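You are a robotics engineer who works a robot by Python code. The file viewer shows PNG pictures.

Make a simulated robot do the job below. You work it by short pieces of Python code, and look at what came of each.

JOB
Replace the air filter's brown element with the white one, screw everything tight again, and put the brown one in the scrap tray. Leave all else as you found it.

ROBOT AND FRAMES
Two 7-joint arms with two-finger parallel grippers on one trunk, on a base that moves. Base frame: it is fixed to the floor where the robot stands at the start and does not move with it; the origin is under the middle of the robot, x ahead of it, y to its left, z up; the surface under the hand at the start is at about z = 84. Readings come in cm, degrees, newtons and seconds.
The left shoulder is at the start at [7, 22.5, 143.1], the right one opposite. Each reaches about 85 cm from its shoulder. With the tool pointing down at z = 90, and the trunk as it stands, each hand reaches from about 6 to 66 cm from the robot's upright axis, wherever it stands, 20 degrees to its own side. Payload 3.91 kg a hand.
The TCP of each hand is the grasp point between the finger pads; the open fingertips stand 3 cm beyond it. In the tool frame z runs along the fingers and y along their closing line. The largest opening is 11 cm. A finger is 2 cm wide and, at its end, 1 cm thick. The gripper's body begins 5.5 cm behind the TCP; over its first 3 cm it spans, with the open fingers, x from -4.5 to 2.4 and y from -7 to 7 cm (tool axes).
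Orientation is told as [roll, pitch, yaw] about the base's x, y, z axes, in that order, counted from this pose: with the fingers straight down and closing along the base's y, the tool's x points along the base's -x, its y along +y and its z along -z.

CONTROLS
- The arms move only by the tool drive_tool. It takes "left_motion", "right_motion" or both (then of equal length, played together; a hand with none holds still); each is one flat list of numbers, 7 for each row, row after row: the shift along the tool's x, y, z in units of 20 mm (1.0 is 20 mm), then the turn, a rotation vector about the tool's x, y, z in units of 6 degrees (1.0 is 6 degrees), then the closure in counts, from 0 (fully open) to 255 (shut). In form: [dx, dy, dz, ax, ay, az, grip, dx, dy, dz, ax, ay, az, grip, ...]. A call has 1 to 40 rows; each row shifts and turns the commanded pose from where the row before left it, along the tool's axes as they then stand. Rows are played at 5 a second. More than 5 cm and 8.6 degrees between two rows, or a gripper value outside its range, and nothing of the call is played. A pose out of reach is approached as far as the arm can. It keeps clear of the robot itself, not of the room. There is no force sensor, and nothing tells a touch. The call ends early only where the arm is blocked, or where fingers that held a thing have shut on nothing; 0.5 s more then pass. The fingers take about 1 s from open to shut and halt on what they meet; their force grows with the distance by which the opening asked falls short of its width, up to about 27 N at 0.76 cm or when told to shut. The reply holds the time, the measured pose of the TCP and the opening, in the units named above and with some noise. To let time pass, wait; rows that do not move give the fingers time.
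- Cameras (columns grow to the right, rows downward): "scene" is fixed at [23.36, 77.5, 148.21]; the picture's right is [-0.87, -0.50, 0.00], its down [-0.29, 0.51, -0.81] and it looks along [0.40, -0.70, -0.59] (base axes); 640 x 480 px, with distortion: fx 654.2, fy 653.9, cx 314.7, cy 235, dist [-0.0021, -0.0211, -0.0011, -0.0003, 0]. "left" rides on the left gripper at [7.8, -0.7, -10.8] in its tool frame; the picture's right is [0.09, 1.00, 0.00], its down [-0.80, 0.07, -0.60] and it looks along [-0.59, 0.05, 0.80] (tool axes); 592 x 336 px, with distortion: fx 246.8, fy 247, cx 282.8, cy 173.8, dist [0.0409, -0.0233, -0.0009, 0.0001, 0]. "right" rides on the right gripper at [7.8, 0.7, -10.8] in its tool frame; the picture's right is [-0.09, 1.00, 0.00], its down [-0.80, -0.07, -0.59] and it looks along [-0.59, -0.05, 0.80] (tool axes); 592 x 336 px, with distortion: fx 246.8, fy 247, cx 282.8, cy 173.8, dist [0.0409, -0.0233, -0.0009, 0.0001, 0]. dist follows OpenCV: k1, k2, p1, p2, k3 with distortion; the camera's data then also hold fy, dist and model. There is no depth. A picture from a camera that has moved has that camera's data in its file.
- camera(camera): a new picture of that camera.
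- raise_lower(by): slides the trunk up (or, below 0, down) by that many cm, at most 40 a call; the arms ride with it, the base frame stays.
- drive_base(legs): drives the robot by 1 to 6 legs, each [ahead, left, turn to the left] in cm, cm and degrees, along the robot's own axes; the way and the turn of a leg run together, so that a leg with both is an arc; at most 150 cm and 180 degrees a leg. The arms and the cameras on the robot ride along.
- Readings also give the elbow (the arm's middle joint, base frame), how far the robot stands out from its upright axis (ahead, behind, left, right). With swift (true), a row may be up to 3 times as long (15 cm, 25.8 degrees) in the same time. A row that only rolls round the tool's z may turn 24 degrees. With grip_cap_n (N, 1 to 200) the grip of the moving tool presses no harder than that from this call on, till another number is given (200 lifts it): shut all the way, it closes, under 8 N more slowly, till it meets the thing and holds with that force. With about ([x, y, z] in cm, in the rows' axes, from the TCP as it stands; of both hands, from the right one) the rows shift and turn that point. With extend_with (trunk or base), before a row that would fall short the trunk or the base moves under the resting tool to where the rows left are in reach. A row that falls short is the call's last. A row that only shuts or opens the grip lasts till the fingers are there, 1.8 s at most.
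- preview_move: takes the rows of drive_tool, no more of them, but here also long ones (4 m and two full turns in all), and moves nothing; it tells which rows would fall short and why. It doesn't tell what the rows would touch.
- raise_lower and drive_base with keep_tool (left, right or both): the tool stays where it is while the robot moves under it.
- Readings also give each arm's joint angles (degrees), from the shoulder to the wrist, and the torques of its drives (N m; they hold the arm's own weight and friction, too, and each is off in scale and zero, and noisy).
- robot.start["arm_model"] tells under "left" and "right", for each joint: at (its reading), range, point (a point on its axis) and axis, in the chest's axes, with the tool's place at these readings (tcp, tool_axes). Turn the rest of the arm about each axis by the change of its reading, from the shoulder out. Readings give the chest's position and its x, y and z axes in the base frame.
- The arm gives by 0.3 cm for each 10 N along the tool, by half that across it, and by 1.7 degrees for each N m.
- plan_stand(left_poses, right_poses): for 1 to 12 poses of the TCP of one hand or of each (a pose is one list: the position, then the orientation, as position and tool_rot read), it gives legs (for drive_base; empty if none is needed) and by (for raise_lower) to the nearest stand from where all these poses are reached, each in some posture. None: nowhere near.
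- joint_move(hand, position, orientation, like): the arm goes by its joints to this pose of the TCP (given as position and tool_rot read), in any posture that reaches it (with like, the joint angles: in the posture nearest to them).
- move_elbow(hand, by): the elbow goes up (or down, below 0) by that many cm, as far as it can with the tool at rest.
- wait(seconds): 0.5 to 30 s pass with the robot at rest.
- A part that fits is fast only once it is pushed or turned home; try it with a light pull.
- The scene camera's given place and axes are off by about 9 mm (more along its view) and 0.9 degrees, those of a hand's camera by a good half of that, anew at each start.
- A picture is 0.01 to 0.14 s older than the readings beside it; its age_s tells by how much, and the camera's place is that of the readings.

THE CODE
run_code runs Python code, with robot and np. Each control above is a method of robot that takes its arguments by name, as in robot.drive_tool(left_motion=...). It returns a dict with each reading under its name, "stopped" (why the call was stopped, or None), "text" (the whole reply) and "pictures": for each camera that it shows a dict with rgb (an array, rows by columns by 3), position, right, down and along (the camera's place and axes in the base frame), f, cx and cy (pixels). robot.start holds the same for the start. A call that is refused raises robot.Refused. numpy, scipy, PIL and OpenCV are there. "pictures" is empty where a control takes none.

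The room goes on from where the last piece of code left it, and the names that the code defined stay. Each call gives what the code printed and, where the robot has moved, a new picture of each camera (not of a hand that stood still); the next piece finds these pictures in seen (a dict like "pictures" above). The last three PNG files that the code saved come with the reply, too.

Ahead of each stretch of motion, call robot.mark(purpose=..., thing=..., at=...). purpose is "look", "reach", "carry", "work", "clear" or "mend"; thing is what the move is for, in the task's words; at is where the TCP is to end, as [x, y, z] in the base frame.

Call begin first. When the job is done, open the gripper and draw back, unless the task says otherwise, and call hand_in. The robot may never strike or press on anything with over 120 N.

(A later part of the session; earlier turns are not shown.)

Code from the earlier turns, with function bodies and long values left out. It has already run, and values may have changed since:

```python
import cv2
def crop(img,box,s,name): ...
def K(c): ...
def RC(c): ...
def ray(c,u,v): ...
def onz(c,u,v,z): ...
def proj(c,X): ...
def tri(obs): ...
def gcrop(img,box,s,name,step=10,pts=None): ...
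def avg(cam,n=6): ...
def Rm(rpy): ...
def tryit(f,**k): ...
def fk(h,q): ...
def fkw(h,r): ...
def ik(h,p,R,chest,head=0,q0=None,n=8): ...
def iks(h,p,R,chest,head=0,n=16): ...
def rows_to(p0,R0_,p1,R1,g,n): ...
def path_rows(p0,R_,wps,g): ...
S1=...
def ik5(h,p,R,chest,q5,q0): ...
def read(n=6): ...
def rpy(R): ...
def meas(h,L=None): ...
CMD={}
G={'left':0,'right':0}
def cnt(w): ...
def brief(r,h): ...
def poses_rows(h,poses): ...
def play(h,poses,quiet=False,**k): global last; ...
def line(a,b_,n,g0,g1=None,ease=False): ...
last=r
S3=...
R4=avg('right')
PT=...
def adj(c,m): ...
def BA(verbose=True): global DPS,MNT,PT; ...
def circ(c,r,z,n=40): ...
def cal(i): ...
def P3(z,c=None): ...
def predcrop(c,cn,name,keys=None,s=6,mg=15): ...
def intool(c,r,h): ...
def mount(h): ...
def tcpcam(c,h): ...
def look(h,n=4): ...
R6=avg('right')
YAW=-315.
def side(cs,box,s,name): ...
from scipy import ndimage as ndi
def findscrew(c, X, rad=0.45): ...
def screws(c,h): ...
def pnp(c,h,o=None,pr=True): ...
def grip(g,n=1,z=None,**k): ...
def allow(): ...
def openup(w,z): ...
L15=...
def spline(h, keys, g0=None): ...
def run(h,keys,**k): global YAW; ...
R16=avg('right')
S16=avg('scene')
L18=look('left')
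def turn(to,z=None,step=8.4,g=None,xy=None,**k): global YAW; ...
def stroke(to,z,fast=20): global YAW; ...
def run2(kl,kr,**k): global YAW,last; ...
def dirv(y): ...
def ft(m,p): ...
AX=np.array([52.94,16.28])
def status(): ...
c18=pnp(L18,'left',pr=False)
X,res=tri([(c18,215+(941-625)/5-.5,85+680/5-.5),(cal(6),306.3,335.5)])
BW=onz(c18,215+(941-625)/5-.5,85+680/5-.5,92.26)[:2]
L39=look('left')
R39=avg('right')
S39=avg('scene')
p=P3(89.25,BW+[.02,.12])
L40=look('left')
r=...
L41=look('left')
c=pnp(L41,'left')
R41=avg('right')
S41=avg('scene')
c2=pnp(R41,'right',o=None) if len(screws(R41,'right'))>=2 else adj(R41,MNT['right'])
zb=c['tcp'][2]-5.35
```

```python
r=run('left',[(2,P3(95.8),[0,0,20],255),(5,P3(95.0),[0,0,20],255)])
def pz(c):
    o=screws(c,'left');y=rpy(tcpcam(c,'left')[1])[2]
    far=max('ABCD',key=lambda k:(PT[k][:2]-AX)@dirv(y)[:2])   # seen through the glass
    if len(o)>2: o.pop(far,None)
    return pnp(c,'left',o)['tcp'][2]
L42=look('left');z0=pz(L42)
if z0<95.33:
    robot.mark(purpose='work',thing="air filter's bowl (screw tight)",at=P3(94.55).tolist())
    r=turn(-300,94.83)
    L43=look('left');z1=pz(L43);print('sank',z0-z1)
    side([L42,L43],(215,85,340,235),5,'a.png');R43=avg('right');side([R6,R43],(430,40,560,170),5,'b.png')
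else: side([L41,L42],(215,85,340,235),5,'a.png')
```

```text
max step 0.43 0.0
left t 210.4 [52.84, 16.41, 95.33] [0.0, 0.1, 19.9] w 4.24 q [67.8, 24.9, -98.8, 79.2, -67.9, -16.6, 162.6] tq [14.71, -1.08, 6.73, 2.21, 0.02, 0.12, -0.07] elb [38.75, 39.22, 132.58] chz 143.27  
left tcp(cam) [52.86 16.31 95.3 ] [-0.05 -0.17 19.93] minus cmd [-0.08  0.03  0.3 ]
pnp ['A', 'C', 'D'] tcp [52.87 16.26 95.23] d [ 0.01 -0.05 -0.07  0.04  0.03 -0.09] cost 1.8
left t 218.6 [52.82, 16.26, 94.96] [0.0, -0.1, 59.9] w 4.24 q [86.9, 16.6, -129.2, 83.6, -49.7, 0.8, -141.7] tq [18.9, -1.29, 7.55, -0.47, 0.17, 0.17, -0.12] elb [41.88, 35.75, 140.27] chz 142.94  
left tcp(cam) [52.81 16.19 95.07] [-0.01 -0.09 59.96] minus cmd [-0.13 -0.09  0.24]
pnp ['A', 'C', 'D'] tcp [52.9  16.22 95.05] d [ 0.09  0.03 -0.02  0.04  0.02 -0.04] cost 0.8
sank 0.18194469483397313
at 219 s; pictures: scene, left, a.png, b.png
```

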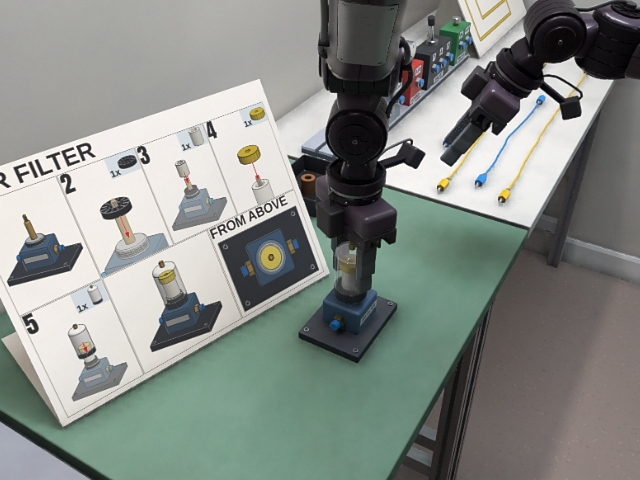

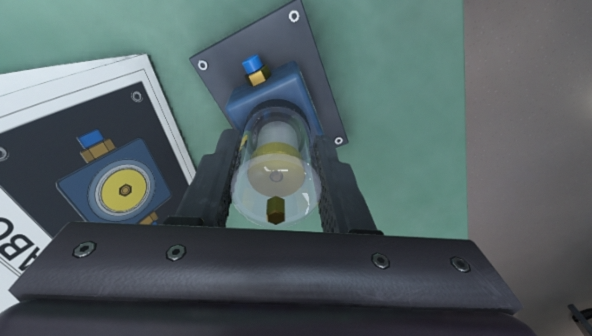

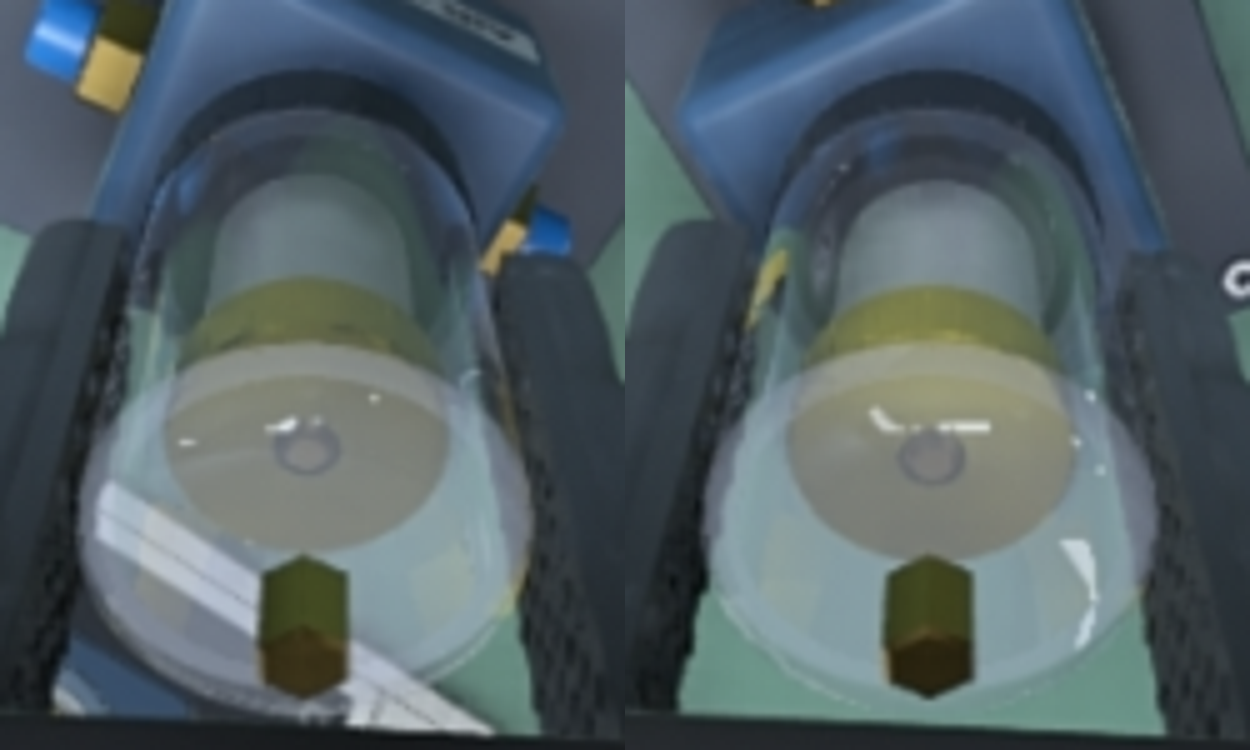

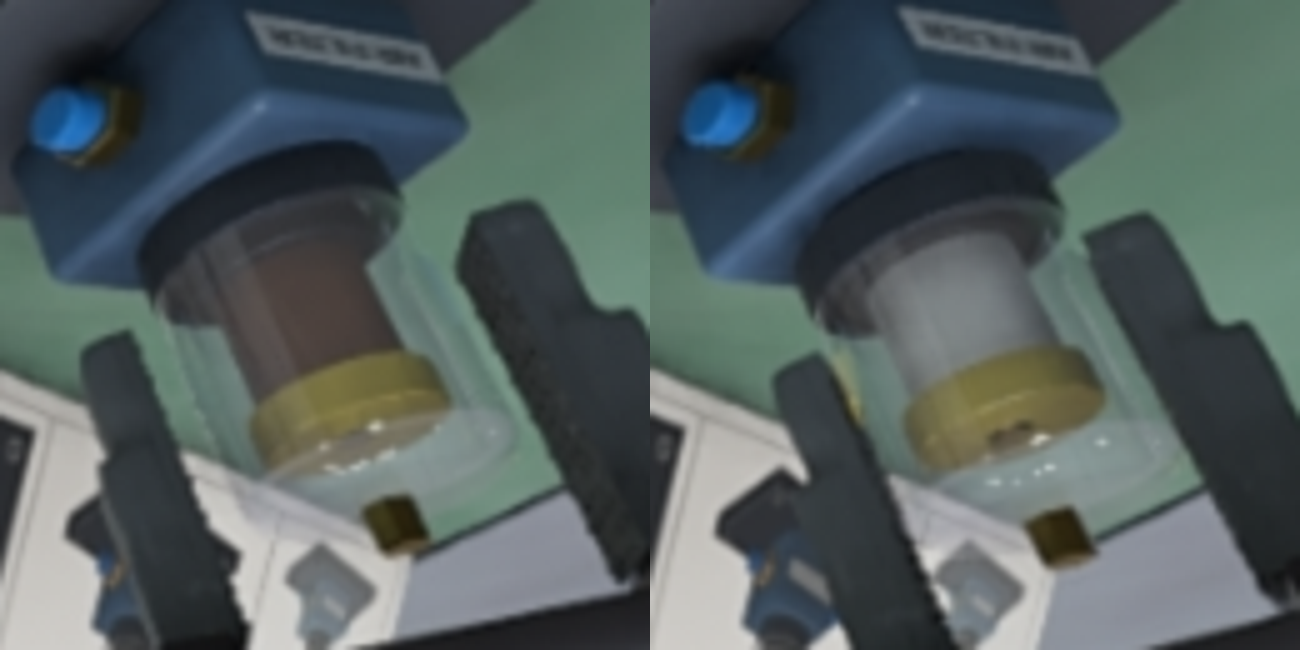

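```python
NT=320
for i in range(2):
    grip(cnt(5.4),quiet=True);turn(20,step=23,quiet=True);grip(255,quiet=True)
    La=avg('left',4);z0=pz(La)
    r=stroke(-300,CMD['left'][0][2]-.18);NT+=320
    Lb=look('left');z1=pz(Lb);print('== total',NT,'sank',round(z0-z1,2))
    if abs(r['left_joint torques'][6])>.3 or z0-z1<.08: break
R44=avg('right');S44=avg('scene')
side([La,Lb],(215,85,340,235),5,'a.png');side([R6,R44],(430,40,560,170),5,'b.png')
```

```text
pnp ['A', 'C', 'D'] tcp [52.93 16.26 95.13] d [ 0.03 -0.   -0.07  0.05  0.04 -0.06] cost 1.6
left t 228.1 [52.95, 16.21, 95.04] [0.1, -0.1, 59.8] w 4.23 q [83.8, 18.1, -125.1, 82.1, -52.6, -1.3, -144.7] tq [16.34, -1.79, 7.04, 2.01, 0.34, 0.74, -0.11] elb [41.84, 36.17, 139.09] chz 143.27  
left tcp(cam) [52.84 16.31 95.12] [ 0.16 -0.06 59.86] minus cmd [-0.1   0.03  0.47]
pnp ['A', 'D'] tcp [52.94 16.26 94.96] d [ 0.09 -0.04 -0.16  0.03  0.02 -0.12] cost 2.0
== total 640 sank 0.17
pnp ['A', 'C', 'D'] tcp [52.85 16.27 95.01] d [ 0.11  0.04 -0.05  0.05  0.04 -0.06] cost 2.7
left t 238.3 [52.92, 16.3, 94.78] [0.1, 0.0, 59.8] w 4.23 q [84.9, 17.9, -126.2, 82.8, -51.9, -0.6, -143.8] tq [16.45, 0.89, 5.04, -0.21, -0.7, 0.08, -0.13] elb [41.86, 36.16, 138.91] chz 143.0  
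left tcp(cam) [52.88 16.11 94.92] [ 0.09 -0.05 59.9 ] minus cmd [-0.06 -0.17  0.45]
pnp ['A', 'C', 'D'] tcp [52.9  16.22 94.83] d [ 0.02  0.11 -0.08  0.06  0.03 -0.02] cost 1.4
== total 960 sank 0.18
at 238 s; pictures: scene, a.png, b.png
```

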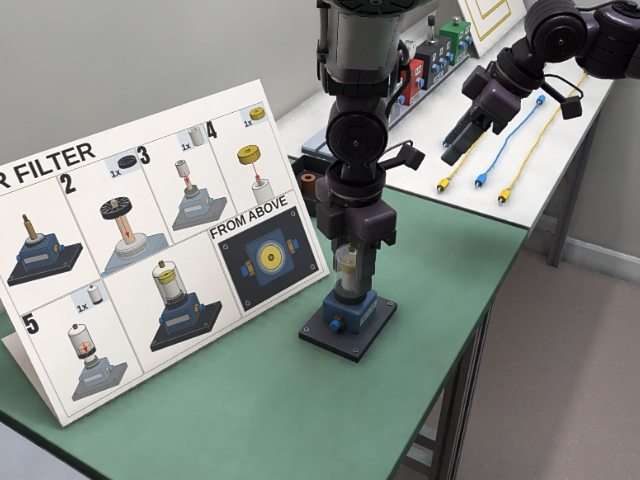

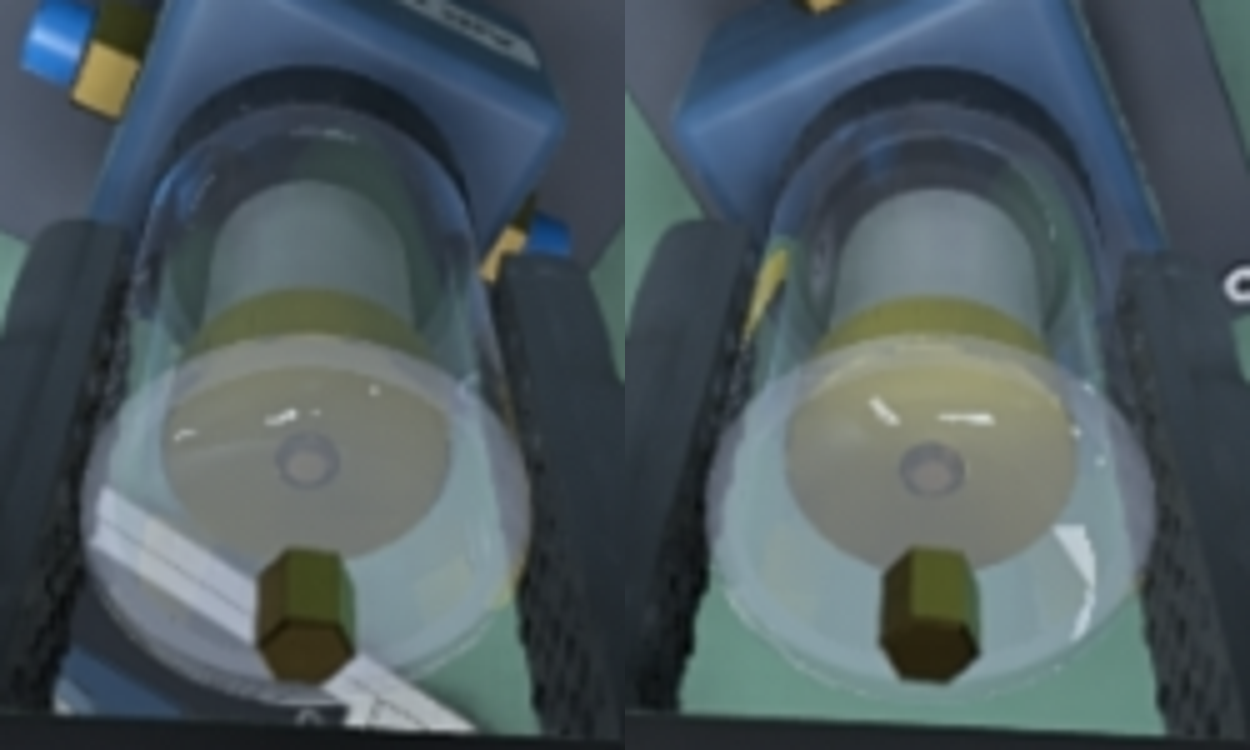

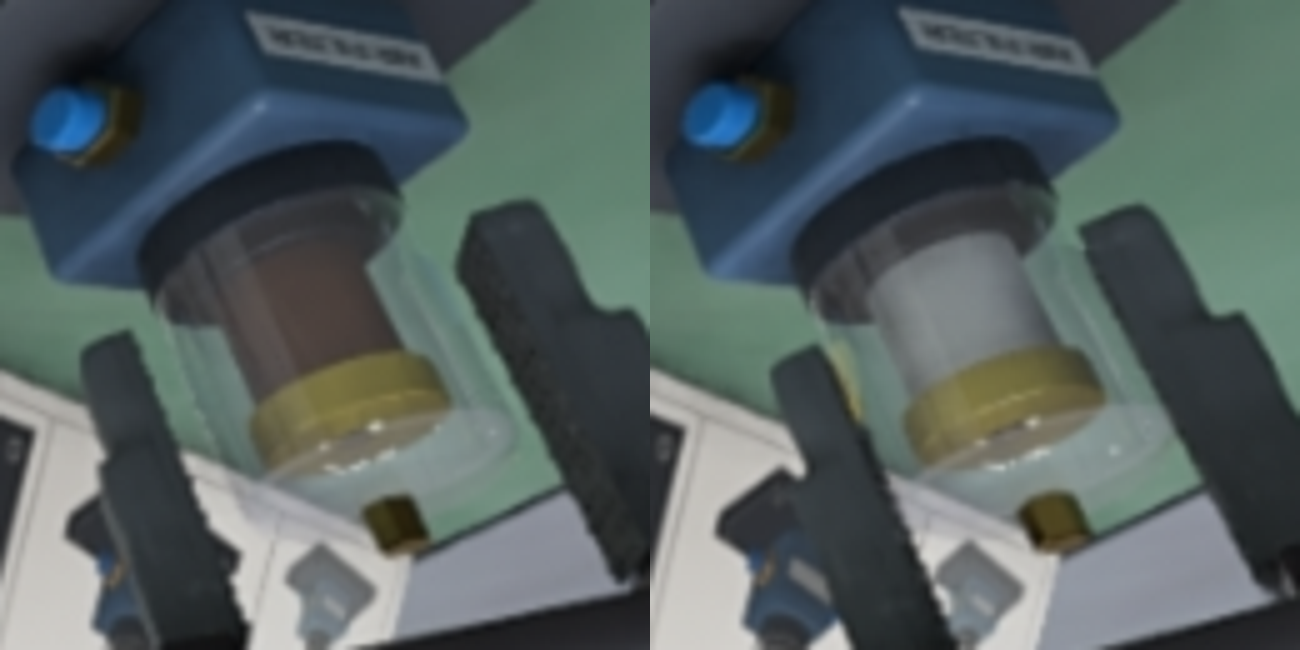

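```python
grip(cnt(5.4),quiet=True);turn(-50,step=23,quiet=True);grip(255,quiet=True)
La=look('left');z0=pz(La)
turn(-158,CMD['left'][0][2]-.06,quiet=True);Lb=status();seq=[La,Lb]
while YAW>-280 and abs(last['left_joint torques'][6]+.04)<.35:
    turn(YAW-24,CMD['left'][0][2]-.005,quiet=True);Lb=status();seq.append(Lb)
R45=avg('right')
side(seq,(255,165,297,230),7,'a.png');side([R6,R45],(430,40,560,170),5,'b.png')
```

```text
left tcp(cam) [52.88 16.31 94.91] [  0.04   0.15 -49.81] minus cmd [-0.06  0.03  0.44]
pnp ['B', 'C'] tcp [52.95 16.27 94.83] d [ 0.07 -0.04 -0.08  0.   -0.   -0.01] cost 0.2
yaw -158 lag 0.43 tq7 -0.35 w 4.21 tcp [52.9  16.29 94.77]
yaw -182 lag 1.66 tq7 -1.01 w 4.24 tcp [52.85 16.28 94.79]
at 247 s; pictures: scene, left, a.png, b.png
```

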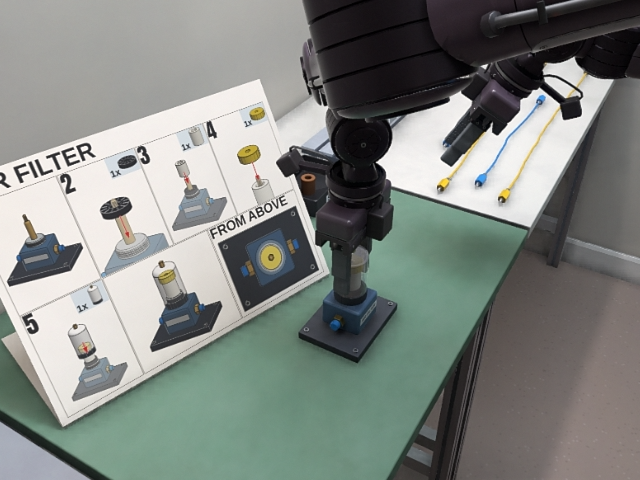

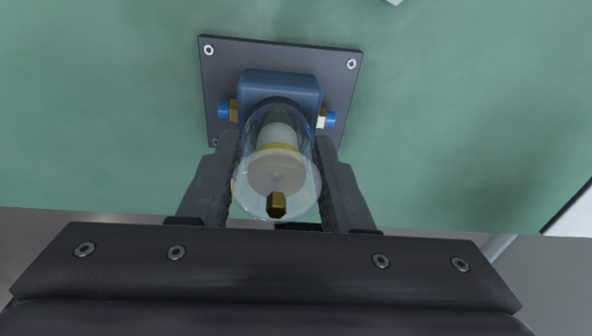

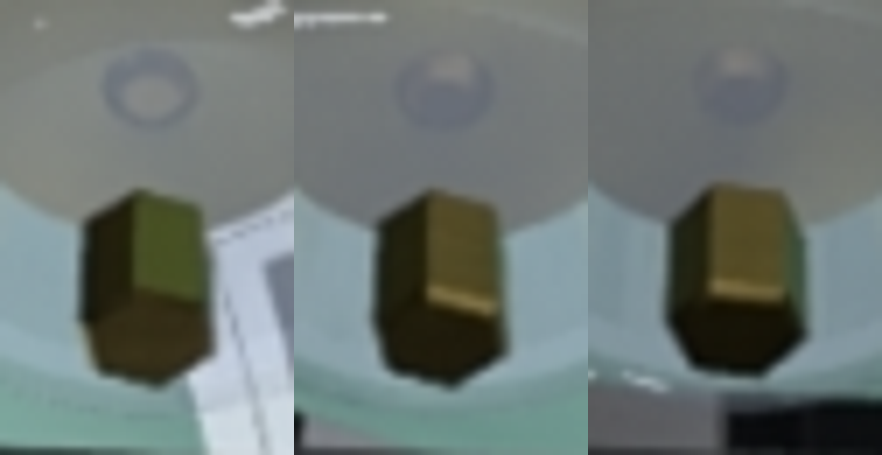

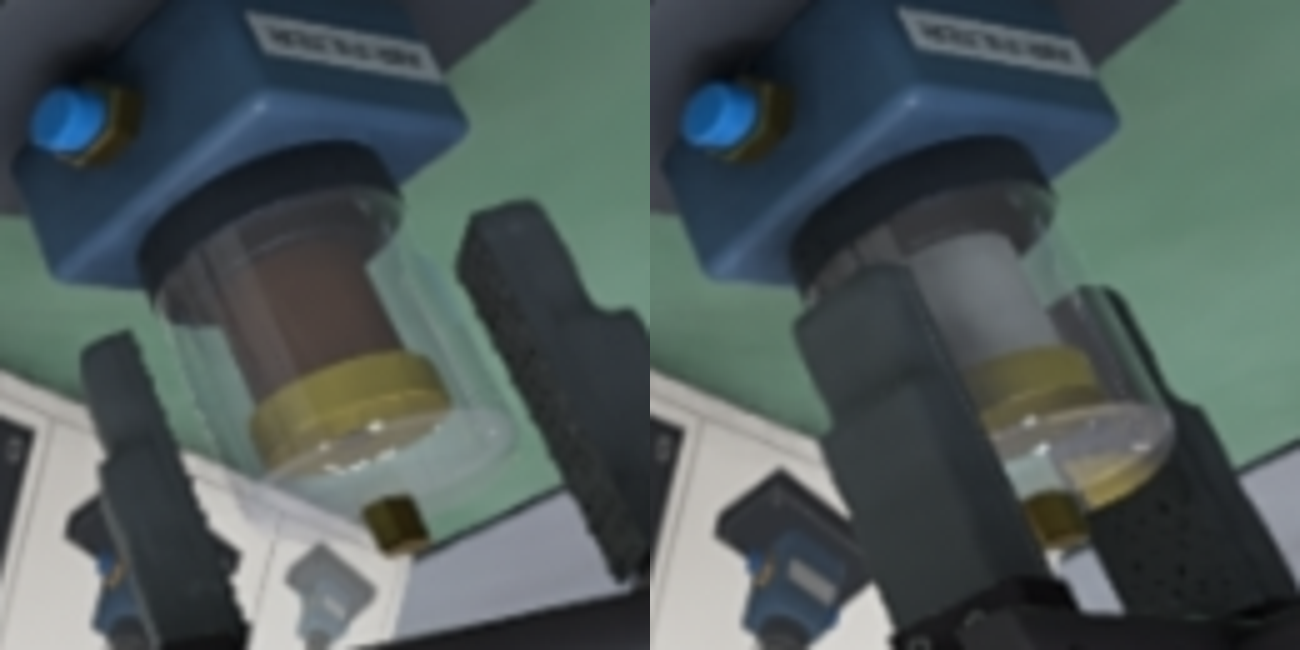

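```python
END=np.array([50,33,105.])
robot.mark(purpose='clear',thing="air filter's bowl",at=END.tolist())
grip(cnt(6.2),quiet=True)
r=run('left',[(2,P3(97.5),[0,0,-182],cnt(7)),(4,P3(102,AX+[0,.6]),[0,0,-182],cnt(8)),(7,[51.3,25,104.7],[0,0,-182],cnt(9)),(10,END,[0,0,-182],cnt(9))])
R46=avg('right');S46=avg('scene',10)
side([S3,S46],(290,230,410,370),5.4,'a.png');side([R4,R46],(430,40,560,170),5,'b.png');side([S1,S46],(280,140,370,230),7,'c.png')
def blob(c,box):
    a=c['rgb'][box[1]:box[3],box[0]:box[2]].astype(float);w=np.clip((a[...,0]-a[...,2]-100)/60,0,1)*np.clip((a[...,0]-170)/50,0,1)
    return np.array(ndi.center_of_mass(w))[::-1]+box[:2]
print('nut top before/after',blob(S16,(336,250,366,270)).round(3).tolist(),blob(S39,(336,250,366,270)).round(3).tolist())
def shift(a,b_,box):
    A=a['rgb'][box[1]:box[3],box[0]:box[2]].mean(2).astype(np.float32);B=b_['rgb'][box[1]:box[3],box[0]:box[2]].mean(2).astype(np.float32)
    cc,M=cv2.findTransformECC(A,B,np.eye(2,3,dtype=np.float32),cv2.MOTION_TRANSLATION,(3,200,1e-6),None,1);return round(cc,3),M[:,2].round(3).tolist()
for n,bx in dict(nipple=(345,239,359,254),ring=(338,298,362,310),plate=(296,322,335,352),tray=(318,185,352,220),board=(200,250,290,310)).items():
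    try: print(n,shift(S3,S46,bx))
    except Exception as e: print(n,'no match')
```

```text
max step 3.41 0.0
left t 251.1 [49.96, 33.19, 105.48] [0.2, 0.2, 178.2] w 8.83 q [83.0, 57.5, -102.3, 104.0, -72.8, -8.2, -46.2] tq [13.31, -0.18, 8.04, 0.93, -0.07, -0.05, -0.04] elb [30.62, 52.67, 140.44] chz 143.05  
nut top before/after [351.399, 260.928] [351.161, 261.101]
nipple (0.734, [0.06700000166893005, 0.734000027179718])
ring (0.996, [0.04600000008940697, -0.054999999701976776])
plate (0.995, [-0.07400000095367432, -0.054999999701976776])
tray (0.485, [-4.5279998779296875, 8.095000267028809])
board (0.841, [0.14100000262260437, -0.06499999761581421])
at 251 s; pictures: scene, left, a.png, b.png, c.png
```

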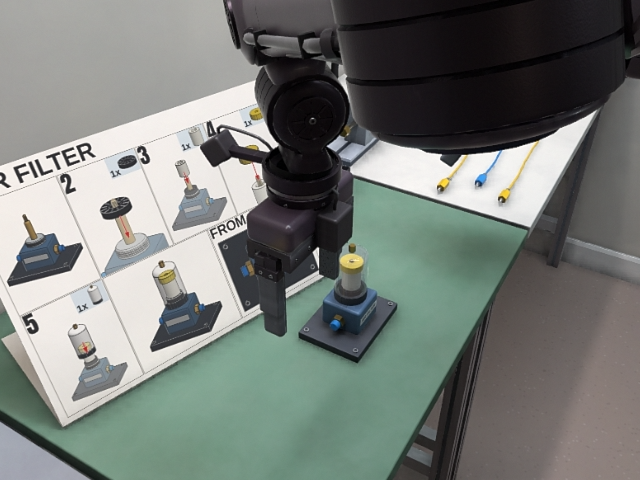

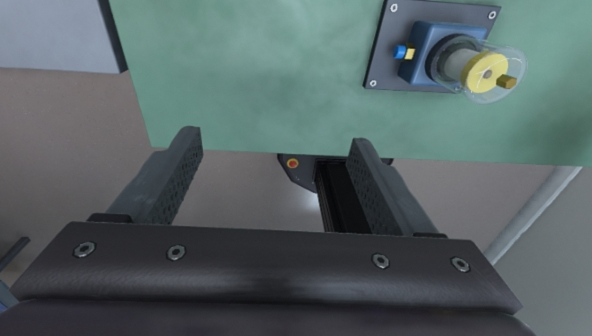

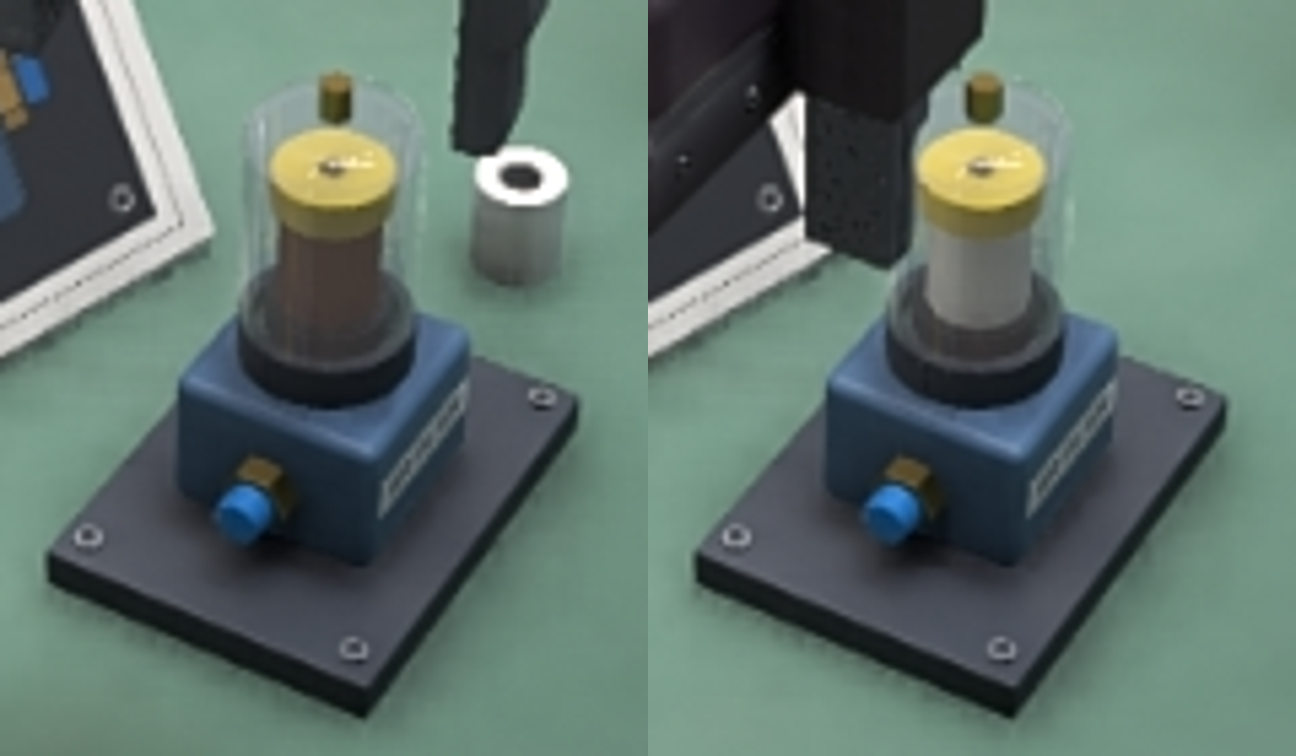

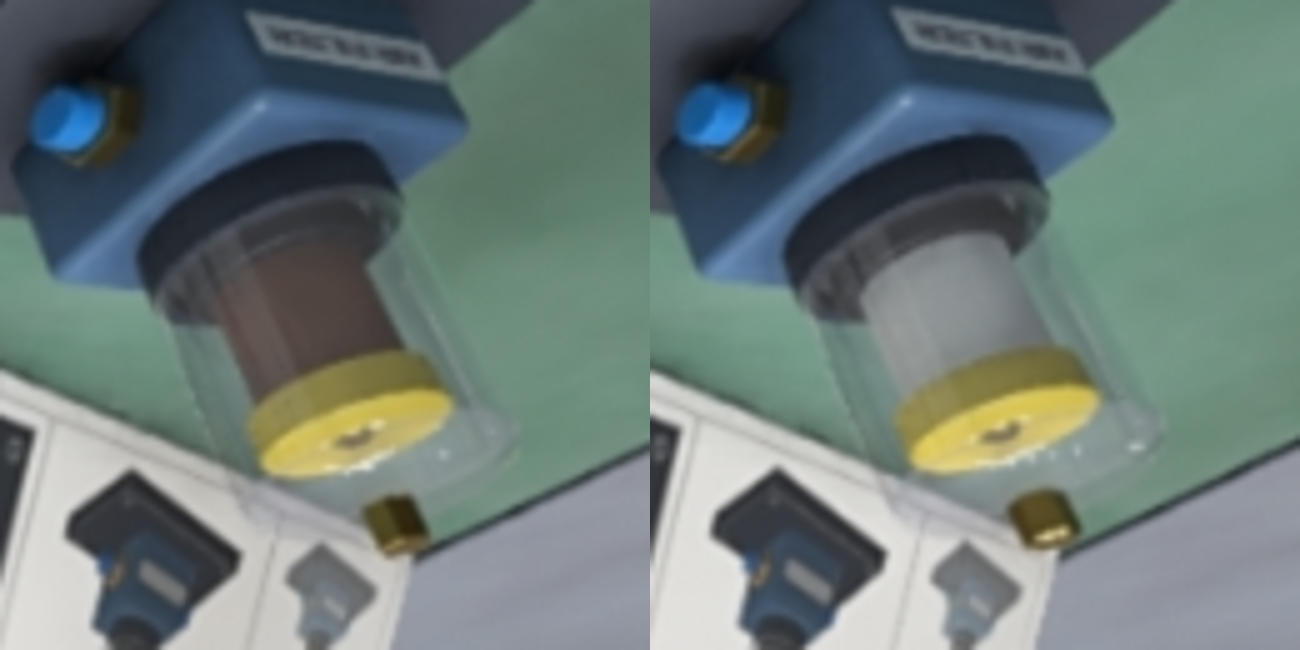

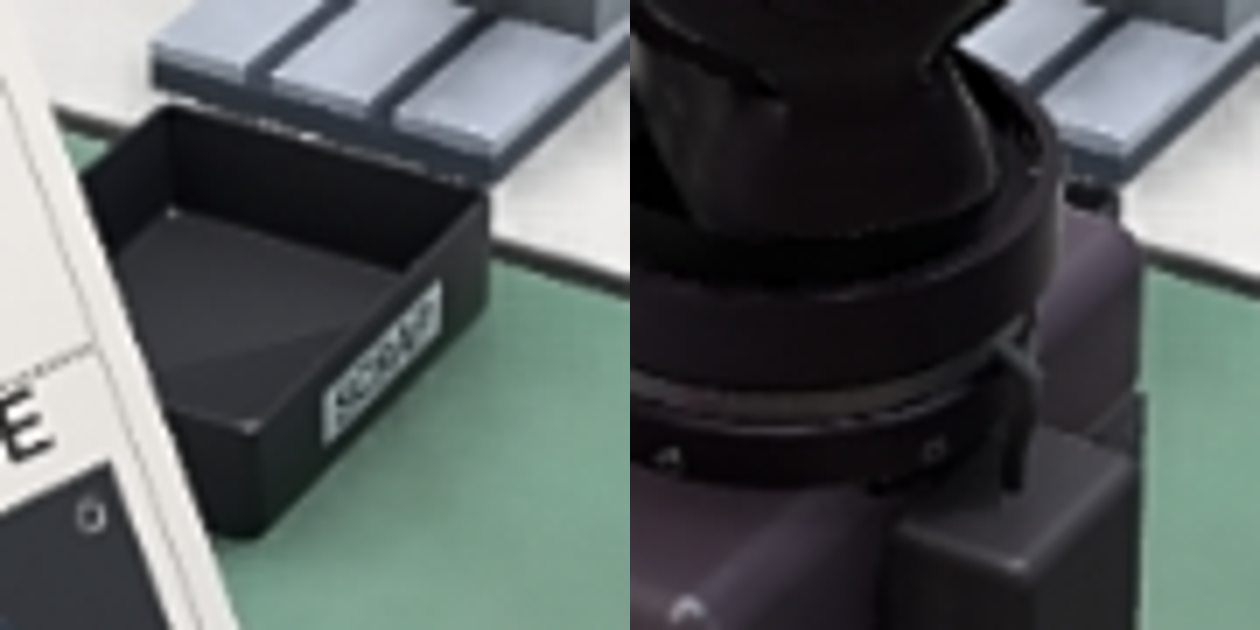

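Request:
hand_in()

```text
Handed in.
```

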